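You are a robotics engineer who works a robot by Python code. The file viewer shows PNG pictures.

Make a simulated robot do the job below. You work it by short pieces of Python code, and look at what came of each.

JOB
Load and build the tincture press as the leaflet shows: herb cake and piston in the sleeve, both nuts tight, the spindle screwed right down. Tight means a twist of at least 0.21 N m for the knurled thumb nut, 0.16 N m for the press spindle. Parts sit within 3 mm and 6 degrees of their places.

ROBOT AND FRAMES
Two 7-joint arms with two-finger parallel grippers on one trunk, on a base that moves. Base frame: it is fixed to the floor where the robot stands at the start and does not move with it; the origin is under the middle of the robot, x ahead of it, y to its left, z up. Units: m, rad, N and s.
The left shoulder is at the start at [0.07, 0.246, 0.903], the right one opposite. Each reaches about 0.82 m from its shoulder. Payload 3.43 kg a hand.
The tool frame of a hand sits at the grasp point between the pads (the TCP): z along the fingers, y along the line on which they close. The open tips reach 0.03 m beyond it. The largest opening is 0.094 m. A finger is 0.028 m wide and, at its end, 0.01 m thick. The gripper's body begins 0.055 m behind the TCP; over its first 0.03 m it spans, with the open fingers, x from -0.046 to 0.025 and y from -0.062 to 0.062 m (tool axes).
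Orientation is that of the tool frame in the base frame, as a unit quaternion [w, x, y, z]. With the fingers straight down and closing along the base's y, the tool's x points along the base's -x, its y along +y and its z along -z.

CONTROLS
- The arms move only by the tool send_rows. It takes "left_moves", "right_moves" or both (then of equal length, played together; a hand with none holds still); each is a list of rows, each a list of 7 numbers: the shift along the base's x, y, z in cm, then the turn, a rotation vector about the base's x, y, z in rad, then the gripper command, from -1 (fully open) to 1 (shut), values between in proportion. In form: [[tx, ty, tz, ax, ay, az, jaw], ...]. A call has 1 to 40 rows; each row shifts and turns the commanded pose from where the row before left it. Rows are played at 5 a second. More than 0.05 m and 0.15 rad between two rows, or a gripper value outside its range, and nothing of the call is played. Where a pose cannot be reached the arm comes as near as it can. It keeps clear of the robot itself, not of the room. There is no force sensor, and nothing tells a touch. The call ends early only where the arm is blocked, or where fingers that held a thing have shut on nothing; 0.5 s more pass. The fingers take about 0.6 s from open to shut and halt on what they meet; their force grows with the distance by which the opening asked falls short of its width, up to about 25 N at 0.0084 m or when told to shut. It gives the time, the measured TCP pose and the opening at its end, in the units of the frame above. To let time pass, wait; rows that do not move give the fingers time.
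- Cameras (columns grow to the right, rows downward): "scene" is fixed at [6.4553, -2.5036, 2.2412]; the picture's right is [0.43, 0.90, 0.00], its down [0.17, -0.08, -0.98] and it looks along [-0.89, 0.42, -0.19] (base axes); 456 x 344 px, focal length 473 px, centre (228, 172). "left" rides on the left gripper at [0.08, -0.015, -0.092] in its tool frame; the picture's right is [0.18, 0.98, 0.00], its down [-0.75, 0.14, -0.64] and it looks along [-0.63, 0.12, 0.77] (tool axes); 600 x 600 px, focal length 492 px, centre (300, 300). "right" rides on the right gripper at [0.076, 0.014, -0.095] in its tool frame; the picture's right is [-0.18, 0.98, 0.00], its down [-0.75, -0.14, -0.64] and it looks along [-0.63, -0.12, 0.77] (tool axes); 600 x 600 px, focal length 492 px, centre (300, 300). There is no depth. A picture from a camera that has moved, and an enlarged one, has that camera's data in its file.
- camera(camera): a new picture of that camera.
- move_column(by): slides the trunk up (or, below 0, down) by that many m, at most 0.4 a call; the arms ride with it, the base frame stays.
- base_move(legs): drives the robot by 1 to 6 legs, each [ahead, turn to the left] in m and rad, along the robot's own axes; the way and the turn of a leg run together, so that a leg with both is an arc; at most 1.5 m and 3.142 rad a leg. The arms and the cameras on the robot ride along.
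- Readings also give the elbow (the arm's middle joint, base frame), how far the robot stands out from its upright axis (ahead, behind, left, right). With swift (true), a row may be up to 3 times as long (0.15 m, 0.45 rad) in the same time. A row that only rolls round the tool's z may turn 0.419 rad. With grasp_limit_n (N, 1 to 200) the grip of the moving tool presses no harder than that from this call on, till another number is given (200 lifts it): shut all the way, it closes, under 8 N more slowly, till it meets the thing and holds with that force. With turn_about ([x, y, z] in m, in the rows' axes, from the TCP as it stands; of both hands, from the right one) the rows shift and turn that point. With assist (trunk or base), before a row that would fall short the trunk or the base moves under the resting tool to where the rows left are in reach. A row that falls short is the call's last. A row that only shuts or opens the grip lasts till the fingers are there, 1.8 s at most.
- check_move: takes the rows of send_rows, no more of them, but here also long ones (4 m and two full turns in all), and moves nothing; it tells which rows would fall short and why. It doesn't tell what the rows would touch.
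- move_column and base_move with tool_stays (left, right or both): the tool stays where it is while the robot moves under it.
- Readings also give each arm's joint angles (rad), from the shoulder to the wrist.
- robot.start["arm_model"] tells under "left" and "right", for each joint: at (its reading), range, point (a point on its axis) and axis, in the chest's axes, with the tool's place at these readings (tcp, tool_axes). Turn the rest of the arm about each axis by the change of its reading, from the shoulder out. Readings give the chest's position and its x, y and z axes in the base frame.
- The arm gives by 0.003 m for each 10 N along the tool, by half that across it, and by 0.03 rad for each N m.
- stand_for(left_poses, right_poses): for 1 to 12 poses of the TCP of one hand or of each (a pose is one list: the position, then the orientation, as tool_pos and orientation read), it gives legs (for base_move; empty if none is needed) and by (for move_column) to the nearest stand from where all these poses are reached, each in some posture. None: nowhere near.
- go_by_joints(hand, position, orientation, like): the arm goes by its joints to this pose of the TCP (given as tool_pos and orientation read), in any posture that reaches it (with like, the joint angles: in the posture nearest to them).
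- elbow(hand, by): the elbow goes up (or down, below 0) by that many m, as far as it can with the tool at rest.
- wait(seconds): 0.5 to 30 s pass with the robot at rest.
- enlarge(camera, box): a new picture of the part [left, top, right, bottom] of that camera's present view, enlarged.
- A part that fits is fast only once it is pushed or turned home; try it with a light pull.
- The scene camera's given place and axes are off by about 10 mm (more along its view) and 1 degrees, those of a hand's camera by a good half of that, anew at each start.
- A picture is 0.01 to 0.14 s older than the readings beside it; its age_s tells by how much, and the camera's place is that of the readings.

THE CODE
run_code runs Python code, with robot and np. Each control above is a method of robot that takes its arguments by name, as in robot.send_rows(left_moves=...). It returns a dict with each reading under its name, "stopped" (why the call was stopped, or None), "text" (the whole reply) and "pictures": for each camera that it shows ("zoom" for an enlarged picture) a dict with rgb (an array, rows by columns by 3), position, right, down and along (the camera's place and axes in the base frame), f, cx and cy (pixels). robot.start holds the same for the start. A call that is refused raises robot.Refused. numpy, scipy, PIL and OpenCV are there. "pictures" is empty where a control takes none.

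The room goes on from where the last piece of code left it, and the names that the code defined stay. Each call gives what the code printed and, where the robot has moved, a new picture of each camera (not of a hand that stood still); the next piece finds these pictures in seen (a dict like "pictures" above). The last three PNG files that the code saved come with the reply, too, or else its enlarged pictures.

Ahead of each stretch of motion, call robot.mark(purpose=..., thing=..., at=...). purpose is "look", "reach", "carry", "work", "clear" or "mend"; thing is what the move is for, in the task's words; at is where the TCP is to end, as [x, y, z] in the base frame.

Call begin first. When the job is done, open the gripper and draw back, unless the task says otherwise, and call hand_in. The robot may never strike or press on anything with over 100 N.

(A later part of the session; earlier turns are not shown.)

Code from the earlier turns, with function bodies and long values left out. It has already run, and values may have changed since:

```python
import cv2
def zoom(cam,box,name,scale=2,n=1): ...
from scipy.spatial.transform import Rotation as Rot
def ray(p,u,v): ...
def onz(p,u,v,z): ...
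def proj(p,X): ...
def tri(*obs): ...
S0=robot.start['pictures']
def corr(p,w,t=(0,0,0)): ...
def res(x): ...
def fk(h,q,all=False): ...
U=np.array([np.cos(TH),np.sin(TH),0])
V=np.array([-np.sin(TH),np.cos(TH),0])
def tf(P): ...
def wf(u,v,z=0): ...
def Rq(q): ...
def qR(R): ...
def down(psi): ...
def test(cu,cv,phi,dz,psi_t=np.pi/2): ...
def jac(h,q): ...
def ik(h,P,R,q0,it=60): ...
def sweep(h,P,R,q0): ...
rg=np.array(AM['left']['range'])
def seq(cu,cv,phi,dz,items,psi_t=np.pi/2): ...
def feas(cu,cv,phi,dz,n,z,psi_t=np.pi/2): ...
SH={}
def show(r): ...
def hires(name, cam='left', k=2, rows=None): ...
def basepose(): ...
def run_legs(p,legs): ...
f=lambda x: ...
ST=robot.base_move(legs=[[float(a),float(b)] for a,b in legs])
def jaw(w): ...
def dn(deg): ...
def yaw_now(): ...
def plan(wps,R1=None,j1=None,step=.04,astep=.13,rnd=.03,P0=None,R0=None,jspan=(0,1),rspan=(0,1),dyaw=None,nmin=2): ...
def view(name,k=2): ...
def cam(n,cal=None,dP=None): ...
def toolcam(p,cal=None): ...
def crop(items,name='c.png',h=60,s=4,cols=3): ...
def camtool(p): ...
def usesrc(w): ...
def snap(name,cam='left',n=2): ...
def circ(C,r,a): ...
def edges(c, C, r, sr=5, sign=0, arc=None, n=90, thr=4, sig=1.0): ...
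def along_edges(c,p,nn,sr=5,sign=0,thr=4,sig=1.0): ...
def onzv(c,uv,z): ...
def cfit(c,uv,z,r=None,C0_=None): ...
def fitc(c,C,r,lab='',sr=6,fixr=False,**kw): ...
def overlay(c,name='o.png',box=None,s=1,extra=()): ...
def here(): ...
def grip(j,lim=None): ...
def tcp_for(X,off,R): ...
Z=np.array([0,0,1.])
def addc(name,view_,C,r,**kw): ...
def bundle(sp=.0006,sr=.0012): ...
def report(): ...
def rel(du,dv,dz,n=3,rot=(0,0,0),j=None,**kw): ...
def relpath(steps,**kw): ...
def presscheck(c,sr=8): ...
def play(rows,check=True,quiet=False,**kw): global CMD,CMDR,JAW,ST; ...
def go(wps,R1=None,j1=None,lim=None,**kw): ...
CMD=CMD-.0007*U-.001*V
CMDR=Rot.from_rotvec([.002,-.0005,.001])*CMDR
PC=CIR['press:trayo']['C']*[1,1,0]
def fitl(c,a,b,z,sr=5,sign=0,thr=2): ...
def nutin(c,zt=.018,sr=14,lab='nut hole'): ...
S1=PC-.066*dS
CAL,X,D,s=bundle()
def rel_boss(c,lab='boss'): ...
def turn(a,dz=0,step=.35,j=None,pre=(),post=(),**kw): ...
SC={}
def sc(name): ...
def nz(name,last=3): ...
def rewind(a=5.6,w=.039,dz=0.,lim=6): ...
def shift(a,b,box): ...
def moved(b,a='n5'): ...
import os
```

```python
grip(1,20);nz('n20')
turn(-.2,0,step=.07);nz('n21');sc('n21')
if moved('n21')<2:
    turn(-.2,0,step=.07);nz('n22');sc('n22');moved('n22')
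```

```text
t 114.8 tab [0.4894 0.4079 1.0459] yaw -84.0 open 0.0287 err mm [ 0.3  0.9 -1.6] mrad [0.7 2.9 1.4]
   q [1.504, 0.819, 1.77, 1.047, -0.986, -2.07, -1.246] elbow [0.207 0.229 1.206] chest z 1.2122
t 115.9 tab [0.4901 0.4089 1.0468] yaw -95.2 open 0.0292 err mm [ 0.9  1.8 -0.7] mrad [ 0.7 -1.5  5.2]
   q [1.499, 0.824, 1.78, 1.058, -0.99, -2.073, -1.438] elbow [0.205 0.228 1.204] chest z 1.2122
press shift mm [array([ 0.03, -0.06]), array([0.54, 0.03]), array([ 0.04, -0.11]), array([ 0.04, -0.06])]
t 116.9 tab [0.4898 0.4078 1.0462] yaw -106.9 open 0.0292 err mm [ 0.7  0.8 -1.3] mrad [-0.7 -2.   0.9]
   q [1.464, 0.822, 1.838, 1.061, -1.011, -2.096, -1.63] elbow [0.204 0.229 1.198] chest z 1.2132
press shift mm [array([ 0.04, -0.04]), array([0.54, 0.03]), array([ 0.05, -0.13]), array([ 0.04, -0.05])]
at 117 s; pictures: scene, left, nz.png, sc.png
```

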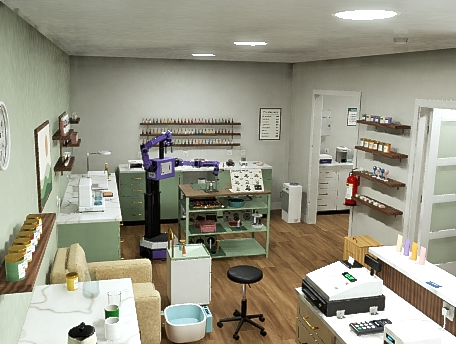

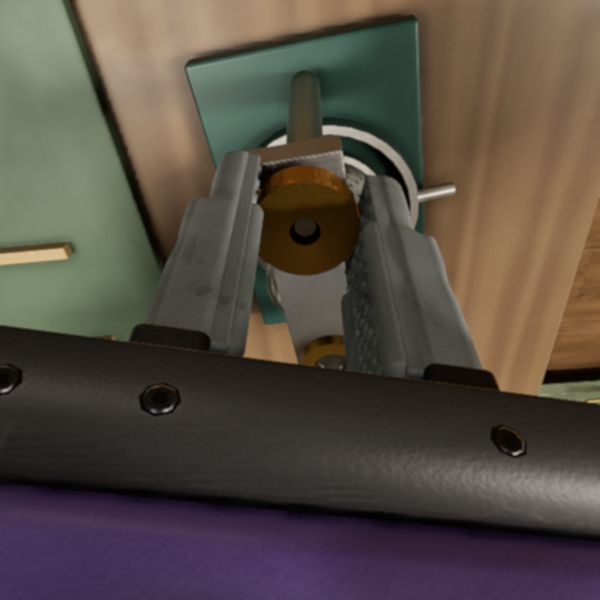

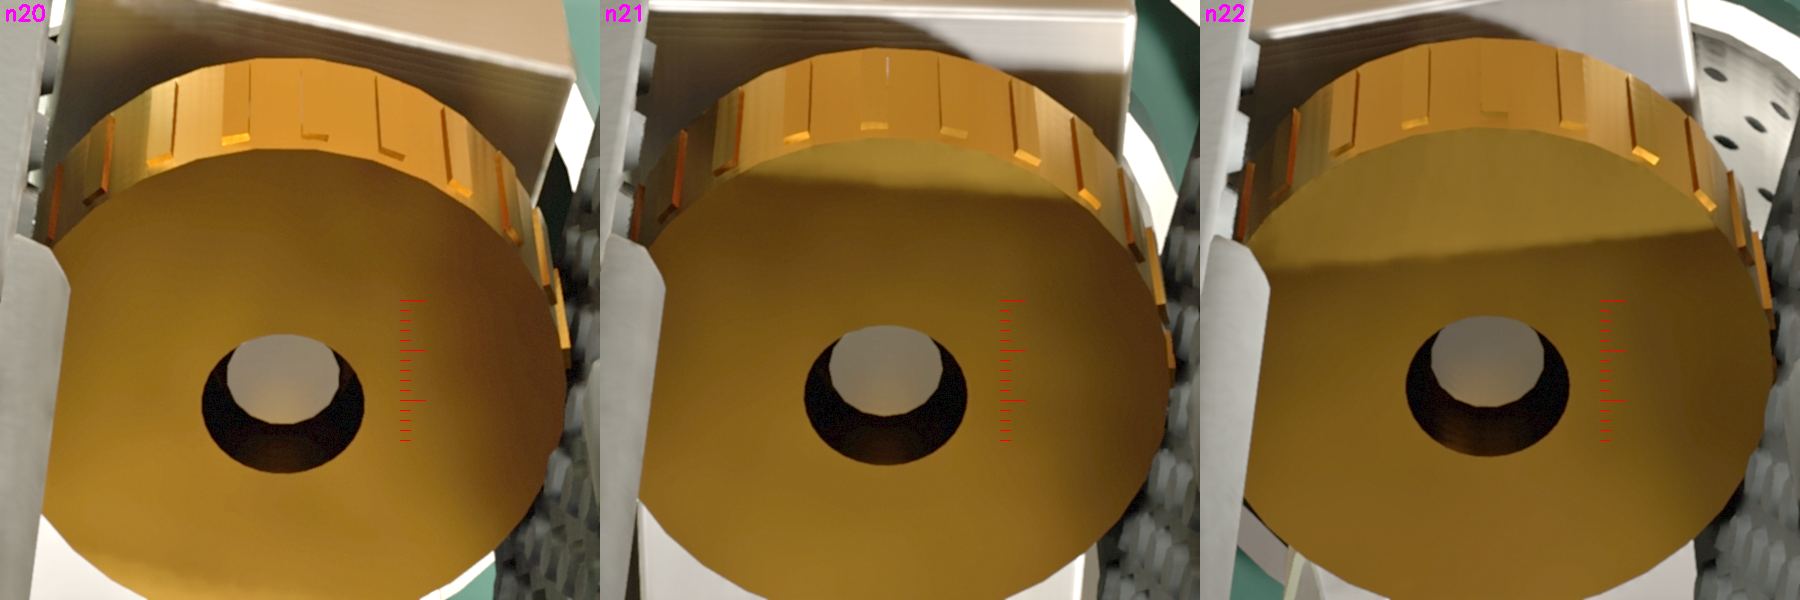

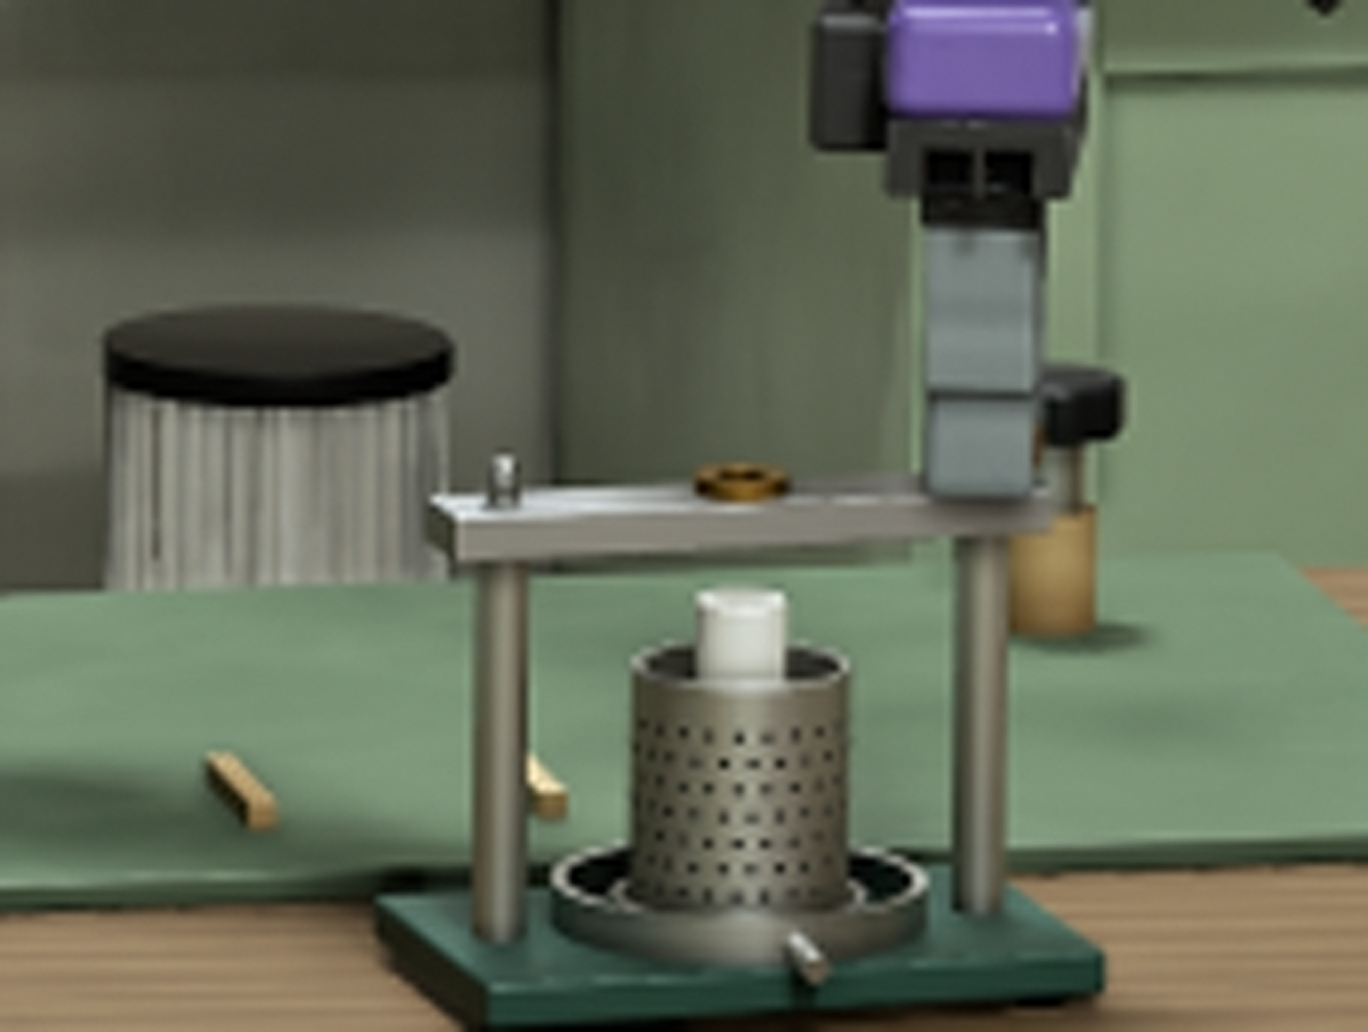

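```python
turn(-.65,0,step=.11,pre=[[0,0,0,0,0,0,1]],grasp_limit_n=200);nz('n23');sc('n23');moved('n23');os.remove('sc.png')
hires('n23');print(ST['left_orientation'],(SH['n23']['Rr']*CMDR.inv()).as_rotvec(),(SH['n23']['Rc']*CMDR.inv()).as_rotvec())
```

```text
t 118.8 tab [0.49   0.4079 1.0464] yaw -143.9 open 0.0285 err mm [ 0.9  0.8 -1.1] mrad [-4.1 -2.5  5.2]
   q [1.436, 0.808, 1.895, 1.047, -1.026, -2.131, -2.267] elbow [0.212 0.227 1.189] chest z 1.214
press shift mm [array([0.01, 0.03]), array([0.54, 0.03]), array([ 0.06, -0.15]), array([ 0.02, -0.06])]
[0.002, 0.977, 0.213, 0.001] [-0.0035 -0.0028  0.0048] [-0.0047 -0.0021  0.0056]
at 119 s; pictures: scene, left, nz.png
```

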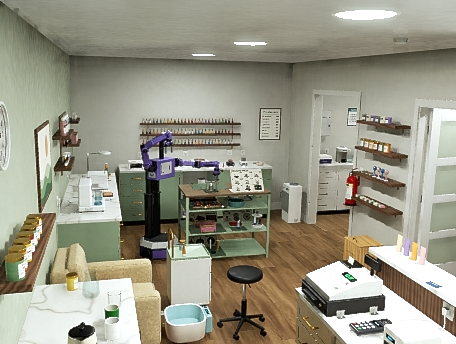

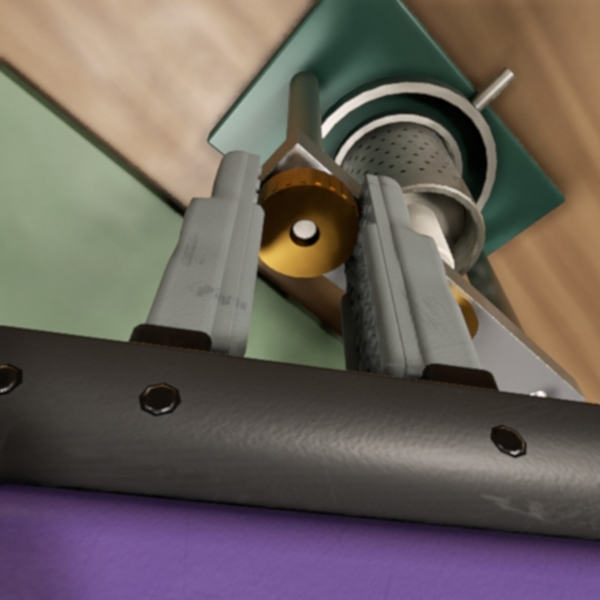

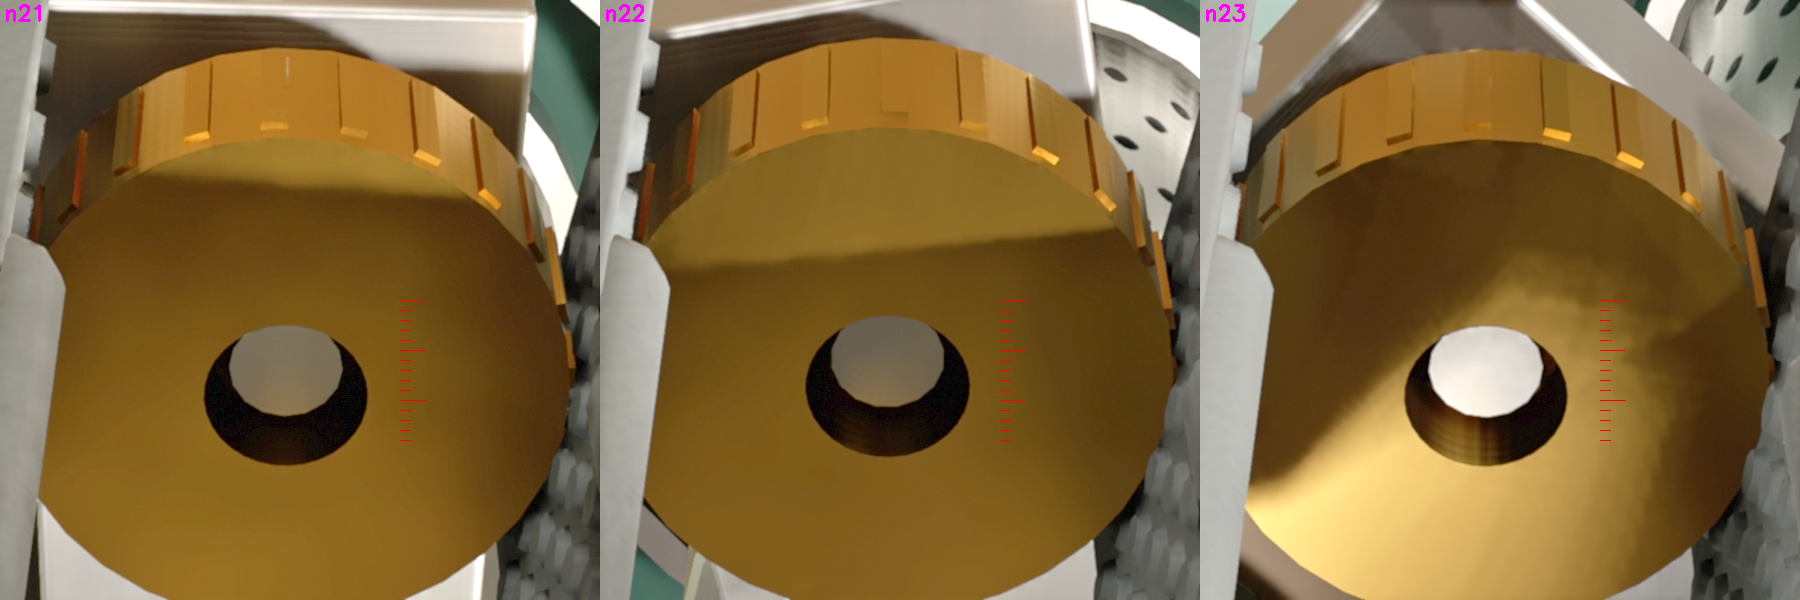

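```python
turn(-.58,0,step=.12);nz('n24');hires('n24')
robot.mark(purpose='clear',thing='knurled thumb nut',at=(CMD+Z*.035).tolist())
grip(jaw(.044));nz('n25');hires('n25')
def relrot(a,b):
    # hand motion between two near pictures from the press's tray and the mat: pixel shifts in some patches
    A=cv2.cvtColor(SH[a]['low'],cv2.COLOR_RGB2GRAY);B=cv2.cvtColor(SH[b]['low'],cv2.COLOR_RGB2GRAY)
    p0=cv2.goodFeaturesToTrack(A[:330],40,.03,25);p1,st,_=cv2.calcOpticalFlowPyrLK(A,B,p0,None,winSize=(21,21))
    for x,y in zip(p0[:,0],p1[:,0]):print(x,(y-x).round(2),end='; ')
relrot('n24','n25')
```

```text
t 120.3 tab [0.4888 0.4078 1.0467] yaw 183.0 open 0.0285 err mm [-0.3  0.8 -0.8] mrad [-3.3  2.6  7.5]
   q [1.374, 0.792, 2.012, 1.051, -1.068, -2.196, -2.813] elbow [0.214 0.224 1.185] chest z 1.213
t 120.8 tab [0.4902 0.4082 1.0465] yaw 182.6 open 0.0442 err mm [ 1.1  1.2 -1. ] mrad [-2.9  0.6  0.3]
   q [1.374, 0.791, 2.012, 1.051, -1.068, -2.196, -2.82] elbow [0.214 0.224 1.185] chest z 1.213
[349. 153.] [1.32 0.39]; [538. 109.] [ 1.41 -1.54]; [387. 159.] [ 1.31 -0.13]; [519. 180.] [ 1.9  -0.91]; [365. 178.] [27.65  4.24]; [262. 139.] [1.   0.84]; [506. 255.] [ 1.65 -1.06]; [339. 266.] [28.53 14.52]; [257. 203.] [  8.81 -10.85]; [345. 292.] [27.45  5.52]; [134. 328.] [-53.25  -6.48]; [401. 186.] [27.05  3.47]; [258. 178.] [4.8  0.51]; [467. 171.] [ 0.09 -0.83]; [369. 212.] [30.23  5.48]; [281. 168.] [-0.9   0.67]; [446. 267.] [35.47  8.94]; [444.  83.] [ 0.28 -0.77]; [261. 242.] [ -1.3  -39.91]; [319. 165.] [-0.92  0.11]; [179. 231.] [-39.35  -7.19]; [476.  81.] [ 1.16 -1.19]; [539. 208.] [ 1.91 -1.32]; [575. 170.] [ 2.58 -1.58]; [447.  56.] [ 0.07 -1.43]; [439. 122.] [ 1.28 -1.14]; [337.  99.] [ 0.95 -1.46]; [598. 191.] [ 1.55 -3.4 ]; [419.  82.] [ 0.24 -0.58]; [502.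  75.] [ 1.06 -2.07]; [399. 113.] [ 0.96 -0.73]; [594. 136.] [ 1.57 -2.65]; [527. 277.] [ 0.55 -0.34]; [412. 228.] [29.94  4.23]; [309. 237.] [1.09 0.18]; [209. 196.] [-31.89  -5.35]; [369.  98.] [ 0.97 -1.2 ]; [413.  49.] [ 0.38 -0.76]; [480.  42.] [ 1.58 -1.11]; [345. 125.] [0.97 0.5 ];
at 121 s; pictures: scene, left, nz.png
```

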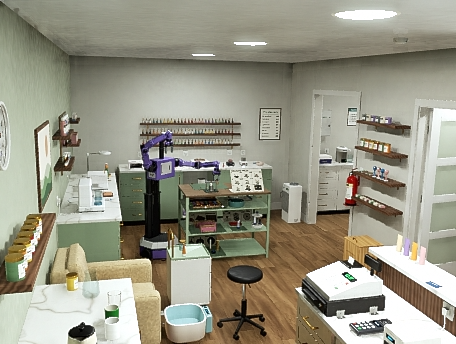

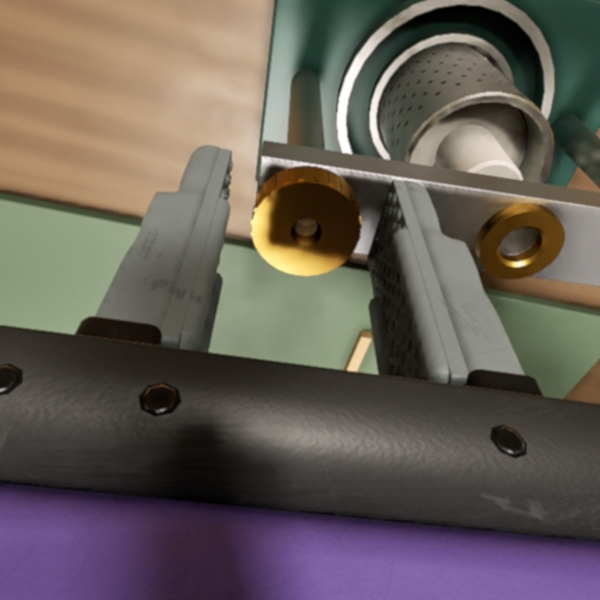

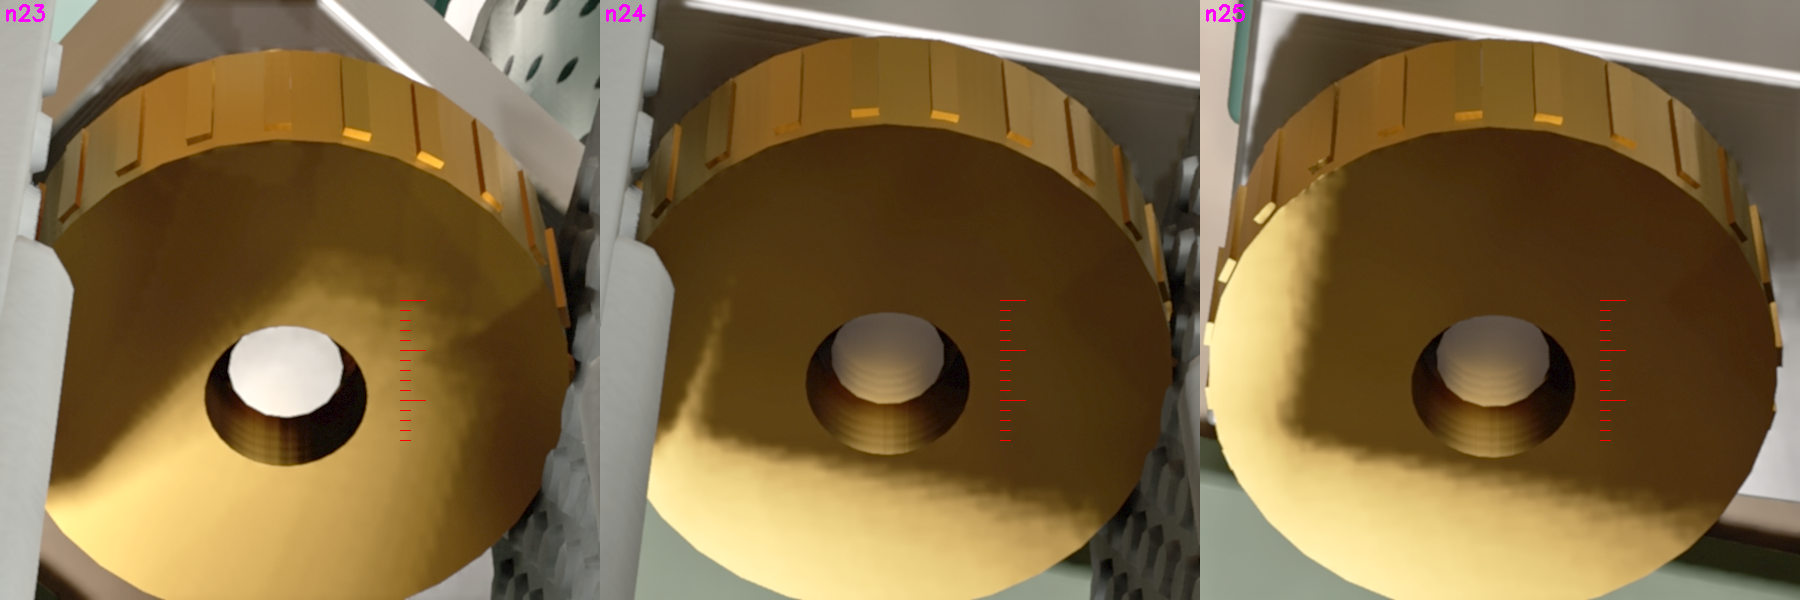

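```python
a=onz(S0['right'],370+430/7.5,280+614/7.5,.9056);b=onz(S0['right'],370+228/7.5,280+324/7.5,.8906);print(tf(a),tf(b))
ca=cam('a1',dP=D['a1']);print('a1 edge of nut',tf(onz(ca,11,95,.9056)))
Cn1=a*[1,1,0]+.008*U+Z*.9056;print(tf(Cn1))
wp=[CMD*[1,1,0]+Z*1.088,wf(.41,.38,1.088),Cn1*[1,1,0]+Z*1.01,Cn1*[1,1,0]+Z*.96]
rows=plan(wp,dn(0),jaw(.05),P0=CMD,R0=CMDR,dyaw=np.radians(177),rspan=(.07,.93),astep=.25,rnd=.025);print(len(rows),robot.check_move(left_moves=rows+[[0,0,-3.7,0,0,0,0]])['text'])
```

```text
[0.0572 0.1802 0.9056] [0.02   0.1506 0.8906]
a1 edge of nut [0.0578 0.1928 0.9056]
[0.0652 0.1802 0.9056]
17 left hand would fall short: row 15, 16, 17 (row 15: joint 2, 4 at its end (1 is at the shoulder); short by 0.024 m and 0.157 rad; another posture of the arm reaches the last pose; with assist the robot looks for a place from which the rows are in reach)
at 121 s; pictures: scene
```

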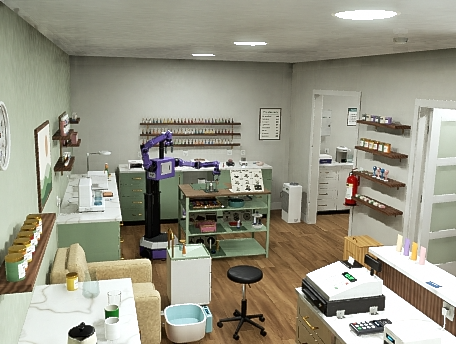

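```python
Cn1=wf(.060,.178,.9056)
def chest(P,R):
    A=np.array(ST['chest axes']).T;Rc=Rot.from_matrix(A);return Rc.inv().apply(P-np.array(ST['chest position'])),Rc.inv()*R
def unchest(p):
    return np.array(ST['chest axes']).T@p+np.array(ST['chest position'])
def fam(P,R,q0):
    p,r=chest(P,R);out=[]
    for q,el in sweep('left',p,r,q0):
        m=np.minimum(q-rg[:,0],rg[:,1]-q)[:6].min()
        if m>-.1 and q[5]<0:out.append((m,q,tf(unchest(el))))
    return out
for P,q0 in[(Cn1*[1,1,0]+Z*.924,[2.3,2.4,1,2.3,-1.1,-2.2,1.8]),(Cn1*[1,1,0]+Z*.924,[2.3,.5,-1.2,2.3,1.5,-.8,-1.3]),(S1+Z*1.05,[2.3,.3,-.1,1.5,.2,-1.3,1.3])]:
    b=fam(P,dn(100),q0);print(tf(P),len(b))
    for m,q,el in b[::max(1,len(b)//14)]:print('   ',round(m,2),q.round(2),el.round(2))
for dy,yw in((177,0),(260,83),(90,-87)):
  for wp in([CMD*[1,1,0]+Z*1.088,wf(.41,.38,1.088),Cn1*[1,1,0]+Z*.96],[CMD*[1,1,0]+Z*1.088,wf(.41,.40,1.088),wf(.1,.34,.99),Cn1*[1,1,0]+Z*.955]):
    rows=plan(wp,dn(yw),jaw(.05),P0=CMD,R0=CMDR,dyaw=np.radians(dy),rspan=(.07,.93),astep=.3,rnd=.025);print(dy,len(rows),robot.check_move(left_moves=rows+[[0,0,-3.3,0,0,0,0]])['text'][:150])
```

```text
[0.06  0.178 0.924] 0
[0.06  0.178 0.924] 42
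    0.09 [ 2.36  0.31 -1.11  2.42  1.62 -0.65 -1.26] [0.24 0.15 1.39]
    0.09 [ 2.17  0.21 -1.1   2.42  1.8  -0.87 -1.22] [0.29 0.16 1.36]
    0.09 [ 1.98  0.12 -1.11  2.42  1.96 -1.1  -1.14] [0.33 0.16 1.31]
    0.09 [ 1.79  0.03 -1.14  2.42  2.12 -1.32 -1.03] [0.36 0.15 1.26]
    0.09 [ 1.61 -0.05 -1.19  2.42  2.29 -1.54 -0.91] [0.38 0.14 1.21]
    0.09 [ 1.44 -0.11 -1.24  2.42  2.46 -1.74 -0.77] [0.39 0.12 1.16]
    0.09 [ 1.27 -0.16 -1.3   2.42  2.64 -1.94 -0.62] [0.39 0.1  1.12]
    0.04 [ 1.11 -0.2  -1.36  2.42  2.83 -2.13 -0.45] [0.38 0.08 1.08]
    -0.05 [ 0.76 -0.25 -1.52  2.42 -2.91 -2.59  0.06] [0.34 0.03 1.  ]
    0.09 [ 0.66 -0.25 -1.56  2.42 -2.69 -2.75  0.27] [0.33 0.02 0.99]
    -0.06 [ 0.58 -0.25 -1.59  2.42 -2.47 -2.92  0.48] [0.31 0.01 0.97]
    0.09 [-0.69  0.11 -2.02  2.42 -1.2  -2.75  1.64] [-0.   -0.13  0.99]
    0.09 [-0.85  0.19 -2.04  2.42 -1.3  -2.48  1.53] [-0.04 -0.13  1.02]
    0.09 [-1.04  0.28 -2.04  2.42 -1.35 -2.2   1.45] [-0.08 -0.12  1.06]
[0.4984 0.2759 1.05  ] 39
    0.45 [ 2.51  0.13 -0.01  1.62  0.15 -1.04  1.33] [0.29 0.09 1.43]
    0.46 [ 2.51  0.23  0.08  1.62 -0.01 -1.06  1.44] [0.27 0.11 1.42]
    0.47 [ 2.5   0.34  0.17  1.62 -0.16 -1.1   1.56] [0.25 0.13 1.41]
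    0.5 [ 2.47  0.44  0.27  1.62 -0.3  -1.16  1.68] [0.23 0.15 1.4 ]
    0.54 [ 2.43  0.54  0.38  1.62 -0.43 -1.24  1.79] [0.22 0.17 1.39]
    0.59 [ 2.38  0.64  0.5   1.62 -0.54 -1.33  1.89] [0.2  0.18 1.37]
    0.66 [ 2.3   0.73  0.63  1.62 -0.63 -1.42  1.98] [0.19 0.2  1.35]
    0.76 [ 2.21  0.81  0.78  1.62 -0.7  -1.52  2.06] [0.18 0.21 1.32]
    0.86 [ 2.11  0.87  0.93  1.62 -0.76 -1.62  2.14] [0.17 0.22 1.3 ]
    0.89 [ 1.99  0.92  1.1   1.62 -0.8  -1.71  2.2 ] [0.17 0.22 1.28]
    0.89 [ 1.86  0.95  1.26  1.62 -0.84 -1.81  2.25] [0.17 0.23 1.26]
    0.89 [ 1.73  0.96  1.43  1.62 -0.87 -1.9   2.31] [0.17 0.23 1.24]
    0.87 [ 1.6   0.97  1.6   1.62 -0.89 -1.99  2.36] [0.17 0.23 1.22]
    0.77 [ 1.47  0.96  1.77  1.62 -0.91 -2.09  2.41] [0.17 0.23 1.2 ]
    0.63 [ 1.35  0.94  1.93  1.62 -0.92 -2.19  2.47] [0.17 0.23 1.18]
    0.47 [ 1.23  0.9   2.09  1.62 -0.93 -2.31  2.53] [0.18 0.23 1.16]
    0.32 [ 1.12  0.86  2.24  1.62 -0.92 -2.44  2.6 ] [0.18 0.22 1.14]
    0.19 [ 1.04  0.8   2.38  1.62 -0.89 -2.58  2.69] [0.19 0.22 1.12]
    0.08 [ 0.97  0.75  2.49  1.62 -0.84 -2.74  2.79] [0.2  0.21 1.1 ]
    -0.03 [ 0.92  0.7   2.56  1.62 -0.76 -2.89  2.91] [0.21 0.2  1.09]
177 16 left hand would fall short: row 16 (row 16: joint 2 at its end (1 is at the shoulder); short by 0.011 m and 0.0 rad; another posture of the arm reache
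177 17 left hand would fall short: row 17 (row 17: joint 2 at its end (1 is at the shoulder); short by 0.007 m and 0.0 rad; another posture of the arm reache
260 20 left hand would fall short: row 20 (row 20: joint 2 at its end (1 is at the shoulder); short by 0.013 m and 0.0 rad; another posture of the arm reache
260 20 left hand would fall short: row 20 (row 20: joint 2 at its end (1 is at the shoulder); short by 0.005 m and 0.0 rad; another posture of the arm reache
90 16 left hand would fall short: row 16 (row 16: joint 2 at its end (1 is at the shoulder); short by 0.013 m and 0.0 rad; another posture of the arm reache
90 17 left hand would fall short: row 17 (row 17: joint 2 at its end (1 is at the shoulder); short by 0.007 m and 0.0 rad; another posture of the arm reache
at 121 s; pictures: scene
```

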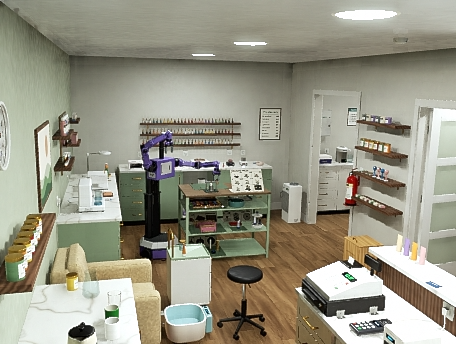

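```python
wp=[CMD*[1,1,0]+Z*1.088,wf(.41,.39,1.088),wf(.13,.27,.985),Cn1*[1,1,0]+Z*.958]
rows=plan(wp,dn(0),jaw(.05),P0=CMD,R0=CMDR,dyaw=np.radians(177),rspan=(.07,.93),astep=.25,rnd=.025)
ok=True
for d in([0,0,-.008],[.004,-.004,-.008],[-.004,-.004,-.008]):
    dd=(d[0]*U+d[1]*V+d[2]*Z)*100
    t=robot.check_move(left_moves=rows+[[*dd,0,0,0,0],[0,0,1.5,0,0,0,0],[*((S1+Z*1.13-Cn1*[1,1,0]-Z*.965)*100),0,0,2.2,0]])['text'];print(t[:160]);ok&='every' in t
if ok:
    robot.mark(purpose='reach',thing='knurled thumb nut',at=(Cn1*[1,1,0]+Z*.9235).tolist())
    go(wp,dn(0),jaw(.046),dyaw=np.radians(177),rspan=(.07,.93),astep=.25,rnd=.025)
    p=view('m1');c=cam('m1');Cn1,_,_=fitc(c,Cn1,.015,'nut',sr=20);fitc(c,Cn1,.0042,'hole',sr=8,sign=1);overlay(c,'v.png');sc('m1');moved('m1')
```

```text
left hand would fall short: row 17, 19 (row 17: joint 2 at its end (1 is at the shoulder); short by 0.009 m and 0.0 rad; another posture of the arm reaches the 
left hand would fall short: row 17, 19 (row 17: joint 2 at its end (1 is at the shoulder); short by 0.009 m and 0.0 rad; another posture of the arm reaches the 
left hand would fall short: row 17, 18, 19 (row 17: joint 2 at its end (1 is at the shoulder); short by 0.009 m and 0.0 rad; another posture of the arm reaches
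at 121 s; pictures: scene
```

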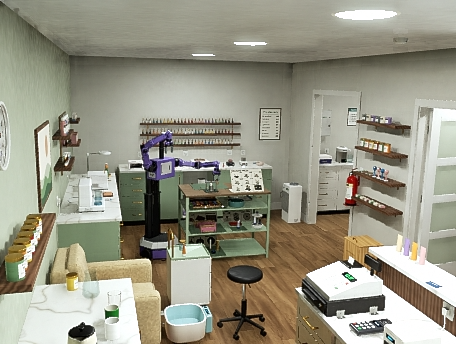

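```python
def track(q,P1,R1,n=60):
    p0,T0=fk('left',q);R0=Rot.from_matrix(T0);p1,r1=chest(P1,R1);w=(r1*R0.inv()).as_rotvec();worst=9
    for t in np.linspace(0,1,n)[1:]:
        q,ok=ik('left',p0+(p1-p0)*t,Rot.from_rotvec(w*t)*R0,q);worst=min(worst,np.minimum(q-rg[:,0],rg[:,1]-q)[:6].min())
    return q,worst
qs=np.array([2.288, 2.251, 1.042, 1.943, -1.164, -2.217, 1.862])
for z in(.924,.95,.97,1.0):
    q,w=track(qs,Cn1*[1,1,0]+Z*z,dn(100));b=fam(Cn1*[1,1,0]+Z*z,dn(100),q);b=[x for x in b if x[1][1]>1.57];print(z,q.round(2))
    for m,q,el in sorted(b,key=lambda x:-x[0])[:2]:print('   ',round(m,2),q.round(2),el.round(2))
print('from above the far stud, by elbow height')
qn=np.array(ST['left_joint angles'])
b=fam(CMD*[1,1,0]+Z*1.088,dn(100),[2.25,.32,-.1,1.14,.22,-1.27,1.05])
for m,q,el in b[::3]:
    q2,w=track(q,Cn1*[1,1,0]+Z*.924,dn(100));print(round(m,2),q.round(2),el.round(2),'->',q2.round(2),round(w,2))
print(robot.stand_for(left_poses=[[*(Cn1*[1,1,0]+Z*.924),*qR(dn(0))]])['text'])
```

```text
0.924 [ 2.15  2.88  1.1   2.42 -1.34 -2.28  1.47]
0.95 [ 2.12  2.84  1.18  2.45 -1.2  -2.34  1.55]
0.97 [ 2.09  2.81  1.25  2.47 -1.09 -2.38  1.62]
1.0 [ 2.03  2.76  1.36  2.48 -0.93 -2.42  1.7 ]
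from above the far stud, by elbow height
0.66 [ 2.27  0.26 -0.09  1.04  0.31 -1.43  1.24] [0.29 0.15 1.37] -> [ 3.07  0.57 -1.27  2.42 -0.5  -0.2   0.32] -0.1
0.53 [ 2.24  0.13 -0.28  1.04  0.56 -1.43  1.12] [0.32 0.13 1.37] -> [ 2.99  0.55 -1.24  2.42 -0.1  -0.17 -0.07] -0.02
0.42 [ 2.2   0.02 -0.48  1.04  0.82 -1.47  1.03] [0.34 0.12 1.36] -> [ 2.91  0.53 -1.22  2.42  0.38 -0.18 -0.51] 0.06
0.32 [ 2.13 -0.08 -0.67  1.04  1.07 -1.54  0.96] [0.37 0.1  1.35] -> [ 2.69  0.45 -1.16  2.42  1.16 -0.33 -1.13] 0.09
0.23 [ 2.05 -0.17 -0.87  1.04  1.33 -1.62  0.91] [0.38 0.09 1.33] -> [ 2.09  0.18 -1.11  2.42  1.87 -0.97 -1.19] 0.03
0.17 [ 1.95 -0.23 -1.08  1.04  1.58 -1.73  0.9 ] [0.4  0.08 1.31] -> [ 1.76  0.02 -1.15  2.42  2.16 -1.36 -1.01] -0.09
0.13 [ 1.84 -0.27 -1.28  1.04  1.82 -1.85  0.91] [0.41 0.08 1.28] -> [ 1.5  -0.09 -1.22  2.42  2.4  -1.67 -0.82] -0.15
0.11 [ 1.74 -0.29 -1.48  1.04  2.07 -1.98  0.96] [0.42 0.08 1.26] -> [ 1.27 -0.16 -1.3   2.42  2.63 -1.94 -0.62] -0.18
0.11 [ 1.63 -0.29 -1.68  1.04  2.31 -2.11  1.02] [0.42 0.08 1.23] -> [ 1.07 -0.21 -1.38  2.42  2.88 -2.18 -0.4 ] -0.16
0.13 [ 1.53 -0.27 -1.86  1.04  2.55 -2.24  1.11] [0.42 0.09 1.21] -> [ 0.89 -0.24 -1.45  2.42  3.13 -2.4  -0.17] -0.27
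0.06 [ 1.44 -0.24 -2.03  1.04  2.8  -2.38  1.22] [0.41 0.09 1.19] -> [ 0.75 -0.25 -1.52  2.42  3.39 -2.6   0.08] -0.53
0.06 [ 1.27 -0.11 -2.4   1.04 -2.8  -2.74  1.61] [0.39 0.11 1.15] -> [ 0.54 -0.25 -1.61  2.42 -2.24 -3.13  0.72] -0.28
-0.01 [ 1.23 -0.06 -2.51  1.04 -2.55 -2.88  1.78] [0.38 0.12 1.14] -> [ 0.58 -0.25 -1.6   2.42 -2.05 -3.35  0.9 ] -0.49
0.03 [ 1.22  0.63  2.54  1.04 -1.11 -2.69  2.29] [0.25 0.21 1.15] -> [-0.71  0.12  4.26  2.42 -1.22 -2.72  1.62] -1.69
0.27 [ 1.32  0.72  2.29  1.04 -1.06 -2.5   2.19] [0.23 0.22 1.17] -> [ 0.86  2.49  1.47  2.42 -1.35 -0.92  1.21] 0.08
0.53 [ 1.44  0.78  2.03  1.04 -0.99 -2.33  2.1 ] [0.22 0.23 1.2 ] -> [ 1.13  2.52  1.36  2.42 -1.37 -1.16  1.26] 0.05
0.69 [ 1.58  0.81  1.76  1.04 -0.9  -2.18  2.02] [0.21 0.23 1.22] -> [ 1.39  2.58  1.26  2.42 -1.39 -1.4   1.31] -0.01
0.82 [ 1.73  0.82  1.49  1.04 -0.81 -2.04  1.95] [0.21 0.23 1.25] -> [ 1.65  2.66  1.18  2.42 -1.39 -1.67  1.35] -0.1
0.95 [ 1.88  0.8   1.22  1.04 -0.71 -1.91  1.86] [0.21 0.22 1.27] -> [ 1.9   2.76  1.13  2.42 -1.37 -1.95  1.4 ] -0.2
0.96 [ 2.01  0.75  0.95  1.04 -0.58 -1.79  1.77] [0.21 0.22 1.3 ] -> [ 2.15  2.88  1.1   2.42 -1.34 -2.26  1.47] -0.32
0.85 [ 2.12  0.67  0.7   1.04 -0.43 -1.67  1.67] [0.22 0.2  1.32] -> [ 2.4   3.01  1.11  2.42 -1.24 -2.66  1.6 ] -0.44
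0.76 [ 2.2   0.57  0.46  1.04 -0.26 -1.57  1.56] [0.24 0.19 1.34] -> [ 3.6   0.66 -1.49  2.42 -1.25 -0.59  1.08] -0.63
legs: []
by: 0.0
at 121 s; pictures: scene
```

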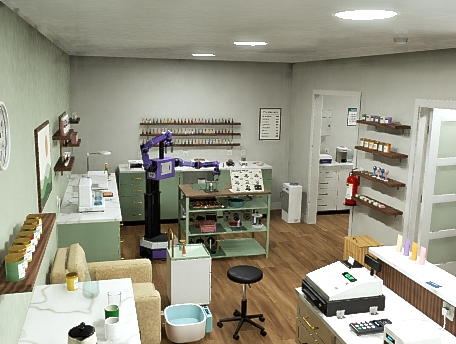

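```python
qa,_=track(qn,CMD*[1,1,0]+Z*1.10-.03*U,CMDR)
qb,_=track(np.array([0.8,2.49,1.5,2.42,-1.35,-0.87,1.21]),Cn1*[1,1,0]+Z*1.0,dn(0));print(qa,qb)
for t in np.linspace(0,1,11):
    P,T_,pts,_=fk('left',qa+(qb-qa)*t,True);print(round(t,1),tf(unchest(P)).round(3),'tilt',round(np.degrees(np.arccos(-T_[2,2]))),tf(unchest(pts[3])).round(2))
print(track(qb,Cn1*[1,1,0]+Z*.9235,dn(0)))
for dy,yw in((0,183),(30,213)):
  for wp in([CMD*[1,1,0]+Z*1.088,wf(.41,.38,1.088),Cn1*[1,1,0]+Z*.96],[CMD*[1,1,0]+Z*1.088,wf(.41,.40,1.088),wf(.33,.38,.98),wf(.1,.3,.96),Cn1*[1,1,0]+Z*.955],[CMD*[1,1,0]+Z*1.088,wf(.2,.42,1.09),wf(.06,.33,1.05),Cn1*[1,1,0]+Z*.955]):
    rows=plan(wp,dn(yw),jaw(.05),P0=CMD,R0=CMDR,dyaw=np.radians(dy),rspan=(.07,.93),astep=.3,rnd=.025);print(dy,len(rows),robot.check_move(left_moves=rows+[[0,0,-3.3,0,0,0,0]])['text'][:150])
```

```text
[ 1.4621  0.8879  1.998   1.146  -0.9056 -2.3512 -2.7079] [ 1.0881  2.6835  1.6229  2.4844 -1.0536 -1.3332 -0.5446]
code62:5: RuntimeWarning: invalid value encountered in arccos
  P,T_,pts,_=fk('left',qa+(qb-qa)*t,True);print(round(t,1),tf(unchest(P)).round(3),'tilt',round(np.degrees(np.arccos(-T_[2,2]))),tf(unchest(pts[3])).round(2))
Traceback (most recent call last):
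  File "code62", line 5, in <module>
    P,T_,pts,_=fk('left',qa+(qb-qa)*t,True);print(round(t,1),tf(unchest(P)).round(3),'tilt',round(np.degrees(np.arccos(-T_[2,2]))),tf(unchest(pts[3])).round(2))
                                                                                            ~~~~~^^^^^^^^^^^^^^^^^^^^^^^^^^^^^^^^^
ValueError: cannot convert float NaN to integer
at 121 s; pictures: none, as the robot has not moved
```

```python
B0=np.array([*ST['chest position'][:2],0]);H=np.array(ST['chest axes'][0])*[1,1,0]
SPI=wf(.128,.52,0)
print('spindle',tf(onz(cam('a1',dP=D['a1']),507,412,.963)))
def equiv(P,d,a):
    Hn=Rot.from_rotvec([0,0,a/2]).apply(H);return B0+Rot.from_rotvec([0,0,-a]).apply(P-(B0+d*Hn))
for d,a in((-.02,0),(-.03,0),(-.04,0),(-.05,0),(0,.1),(0,.2),(-.02,.1),(-.03,-.1),(-.05,-.1)):
    E=lambda P:equiv(P,d,a)
    wp=[CMD*[1,1,0]+Z*1.088,E(wf(.38,.38,1.088)),E(wf(.13,.27,.985)),E(Cn1*[1,1,0]+Z*.958)]
    rows=plan(wp,dn(0),jaw(.05),P0=CMD,R0=CMDR,dyaw=np.radians(177),rspan=(.07,.93),astep=.25,rnd=.025);Pp=wp[-1]
    for P,r_ in((Cn1*[1,1,0]+Z*.915,0),(Cn1*[1,1,0]+Z*.96,0),(S1+Z*1.1,2.2),(SPI+Z*1.05,-.5),(SPI+Z*.97,0),(SPI+Z*1.05,0),(PC+Z*1.12,0)):
        rows.append([*((E(P)-Pp)*100),0,0,r_,0]);Pp=E(P)
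    sh=unchest(np.array([.07,.246,0]))
    print(d,a,len(rows),'spindle dist %.3f'%np.linalg.norm((E(SPI)-sh)[:2]),robot.check_move(left_moves=rows)['text'][:130])
```

```text
spindle [0.1128 0.5166 0.963 ]
-0.02 0 24 spindle dist 0.593 every row is in reach
-0.03 0 24 spindle dist 0.599 every row is in reach
-0.04 0 24 spindle dist 0.606 every row is in reach
-0.05 0 24 spindle dist 0.612 every row is in reach
0 0.1 24 spindle dist 0.592 every row is in reach
0 0.2 24 spindle dist 0.605 every row is in reach
-0.02 0.1 24 spindle dist 0.605 every row is in reach
-0.03 -0.1 24 spindle dist 0.590 left hand would fall short: row 16, 17, 19, 20 (row 16: joint 2 at its end (1 is at the shoulder); short by 0.014 m and 0.017 rad;
-0.05 -0.1 24 spindle dist 0.601 left hand would fall short: row 17, 19 (row 17: joint 2 at its end (1 is at the shoulder); short by 0.004 m and 0.0 rad; another p
at 121 s; pictures: scene
```

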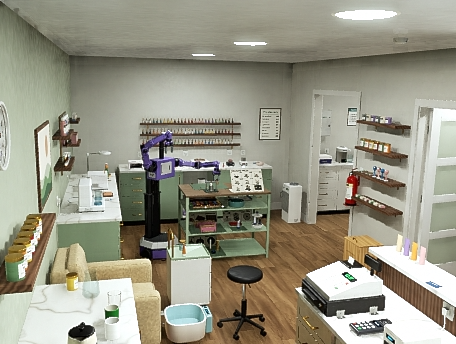

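```python
robot.mark(purpose='clear',thing='knurled thumb nut',at=(CMD*[1,1,0]+Z*1.085).tolist())
go([CMD*[1,1,0]+Z*1.085],None,jaw(.046),step=.03)
robot.mark(purpose='reach',thing='knurled thumb nut',at=(Cn1*[1,1,0]+Z*.9235).tolist())
ST=robot.base_move(legs=[[0,.15]]);show(ST);print(basepose())
CMD,CMDR=here()
y0=yaw_now()%360;print(y0)
go([wf(.13,.28,.985),Cn1*[1,1,0]+Z*.958],dn(0),dyaw=np.radians(360-y0),rspan=(0,.93),astep=.25,rnd=.06)
p=view('m1');c=cam('m1');Cn1,_,_=fitc(c,Cn1,.015,'nut',sr=20);fitc(c,Cn1,.0042,'hole',sr=8,sign=1);overlay(c,'v.png');sc('m1');moved('m1')
```

```text
t 121.8 tab [0.4887 0.4067 1.0848] yaw 182.5 open 0.0442 err mm [-0.5 -0.4 -0.2] mrad [-2.8 -0.  -0.2]
   q [1.461, 0.787, 1.981, 1.037, -0.979, -2.286, -2.763] elbow [0.214 0.227 1.201] chest z 1.213
t 123.6 stopped None
 L [1.0337 0.0389 1.0843] tab [0.3838 0.4307 1.0843] rot [ 3.1316 -0.002   0.002 ] open 0.0442
 q [1.463, 0.789, 1.977, 1.037, -0.976, -2.286, -2.763] elbow [0.138 0.21  1.202] base [0.7761, -0.654, 0.648] chest z 1.213
[ 0.269  -0.2995  0.848 ]
190.8860882990996
Traceback (most recent call last):
  File "code64", line 8, in <module>
    go([wf(.13,.28,.985),Cn1*[1,1,0]+Z*.958],dn(0),dyaw=np.radians(360-y0),rspan=(0,.93),astep=.25,rnd=.06)
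    ~~^^^^^^^^^^^^^^^^^^^^^^^^^^^^^^^^^^^^^^^^^^^^^^^^^^^^^^^^^^^^^^^^^^^^^^^^^^^^^^^^^^^^^^^^^^^^^^^^^^^^^
  File "code28", line 19, in go
    return play(rows,**({} if lim is None else dict(grasp_limit_n=lim)))
  File "code28", line 9, in play
    ST=robot.send_rows(left_moves=rows,**kw);JAW=rows[-1][6]
Refused: row 2 steps farther than a row can; nothing moved
at 124 s; pictures: scene, right, left
```

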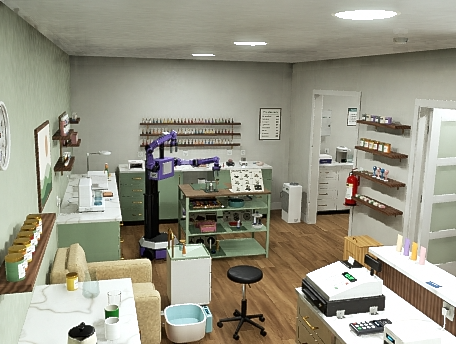

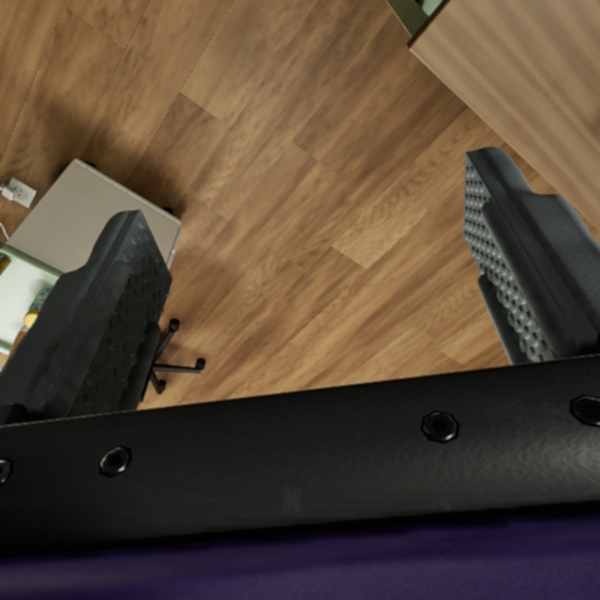

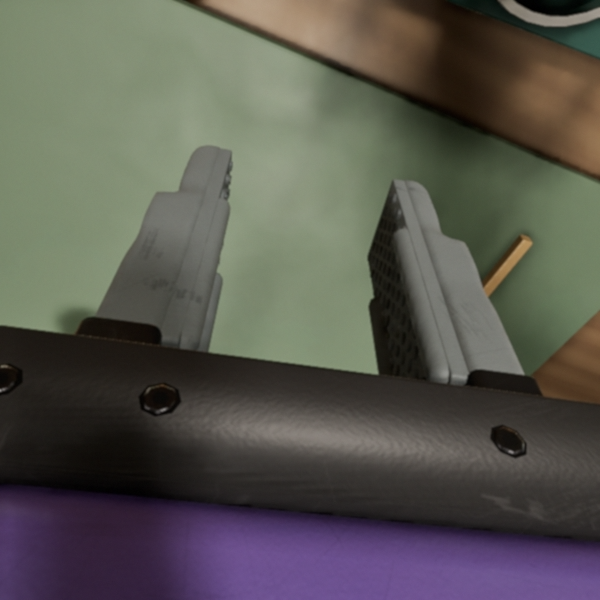

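```python
wp=[wf(.13,.28,.985),Cn1*[1,1,0]+Z*.958];kw=dict(dyaw=np.radians(330-y0),rspan=(0,.98),astep=.145,rnd=.06)
rows=plan(wp,dn(330),P0=CMD,R0=CMDR,**kw);t=robot.check_move(left_moves=rows+[[0,0,-4.2,0,0,0,0]])['text'];print(t);assert 'every' in t
go(wp,dn(330),**kw)
p=view('m1');c=cam('m1');Cn1,_,_=fitc(c,Cn1,.015,'nut',sr=20);fitc(c,Cn1,.0042,'hole',sr=8,sign=1);overlay(c,'v.png');sc('m1');moved('m1')
```

```text
every row is in reach
t 127.9 tab [0.059  0.1776 0.9585] yaw -30.0 open 0.0442 err mm [-1.  -0.4  0.5] mrad [ 4.  -1.8 -0.3]
   q [1.171, 2.334, 1.555, 2.44, -1.241, -1.37, -0.867] elbow [-0.152 -0.052  1.284] chest z 1.213
nut [0.0636 0.1764 0.9056] r 0.0151 n 85 89 rms 0.07
hole [0.0636 0.1764 0.9056] r 0.0042 n 90 90 rms 0.01
press shift mm [array([ 0.01, -0.19]), array([0.59, 0.11]), array([-0.03, -0.03]), array([ 0.11, -0.06])]
at 128 s; pictures: scene, left, v.png, sc.png
```

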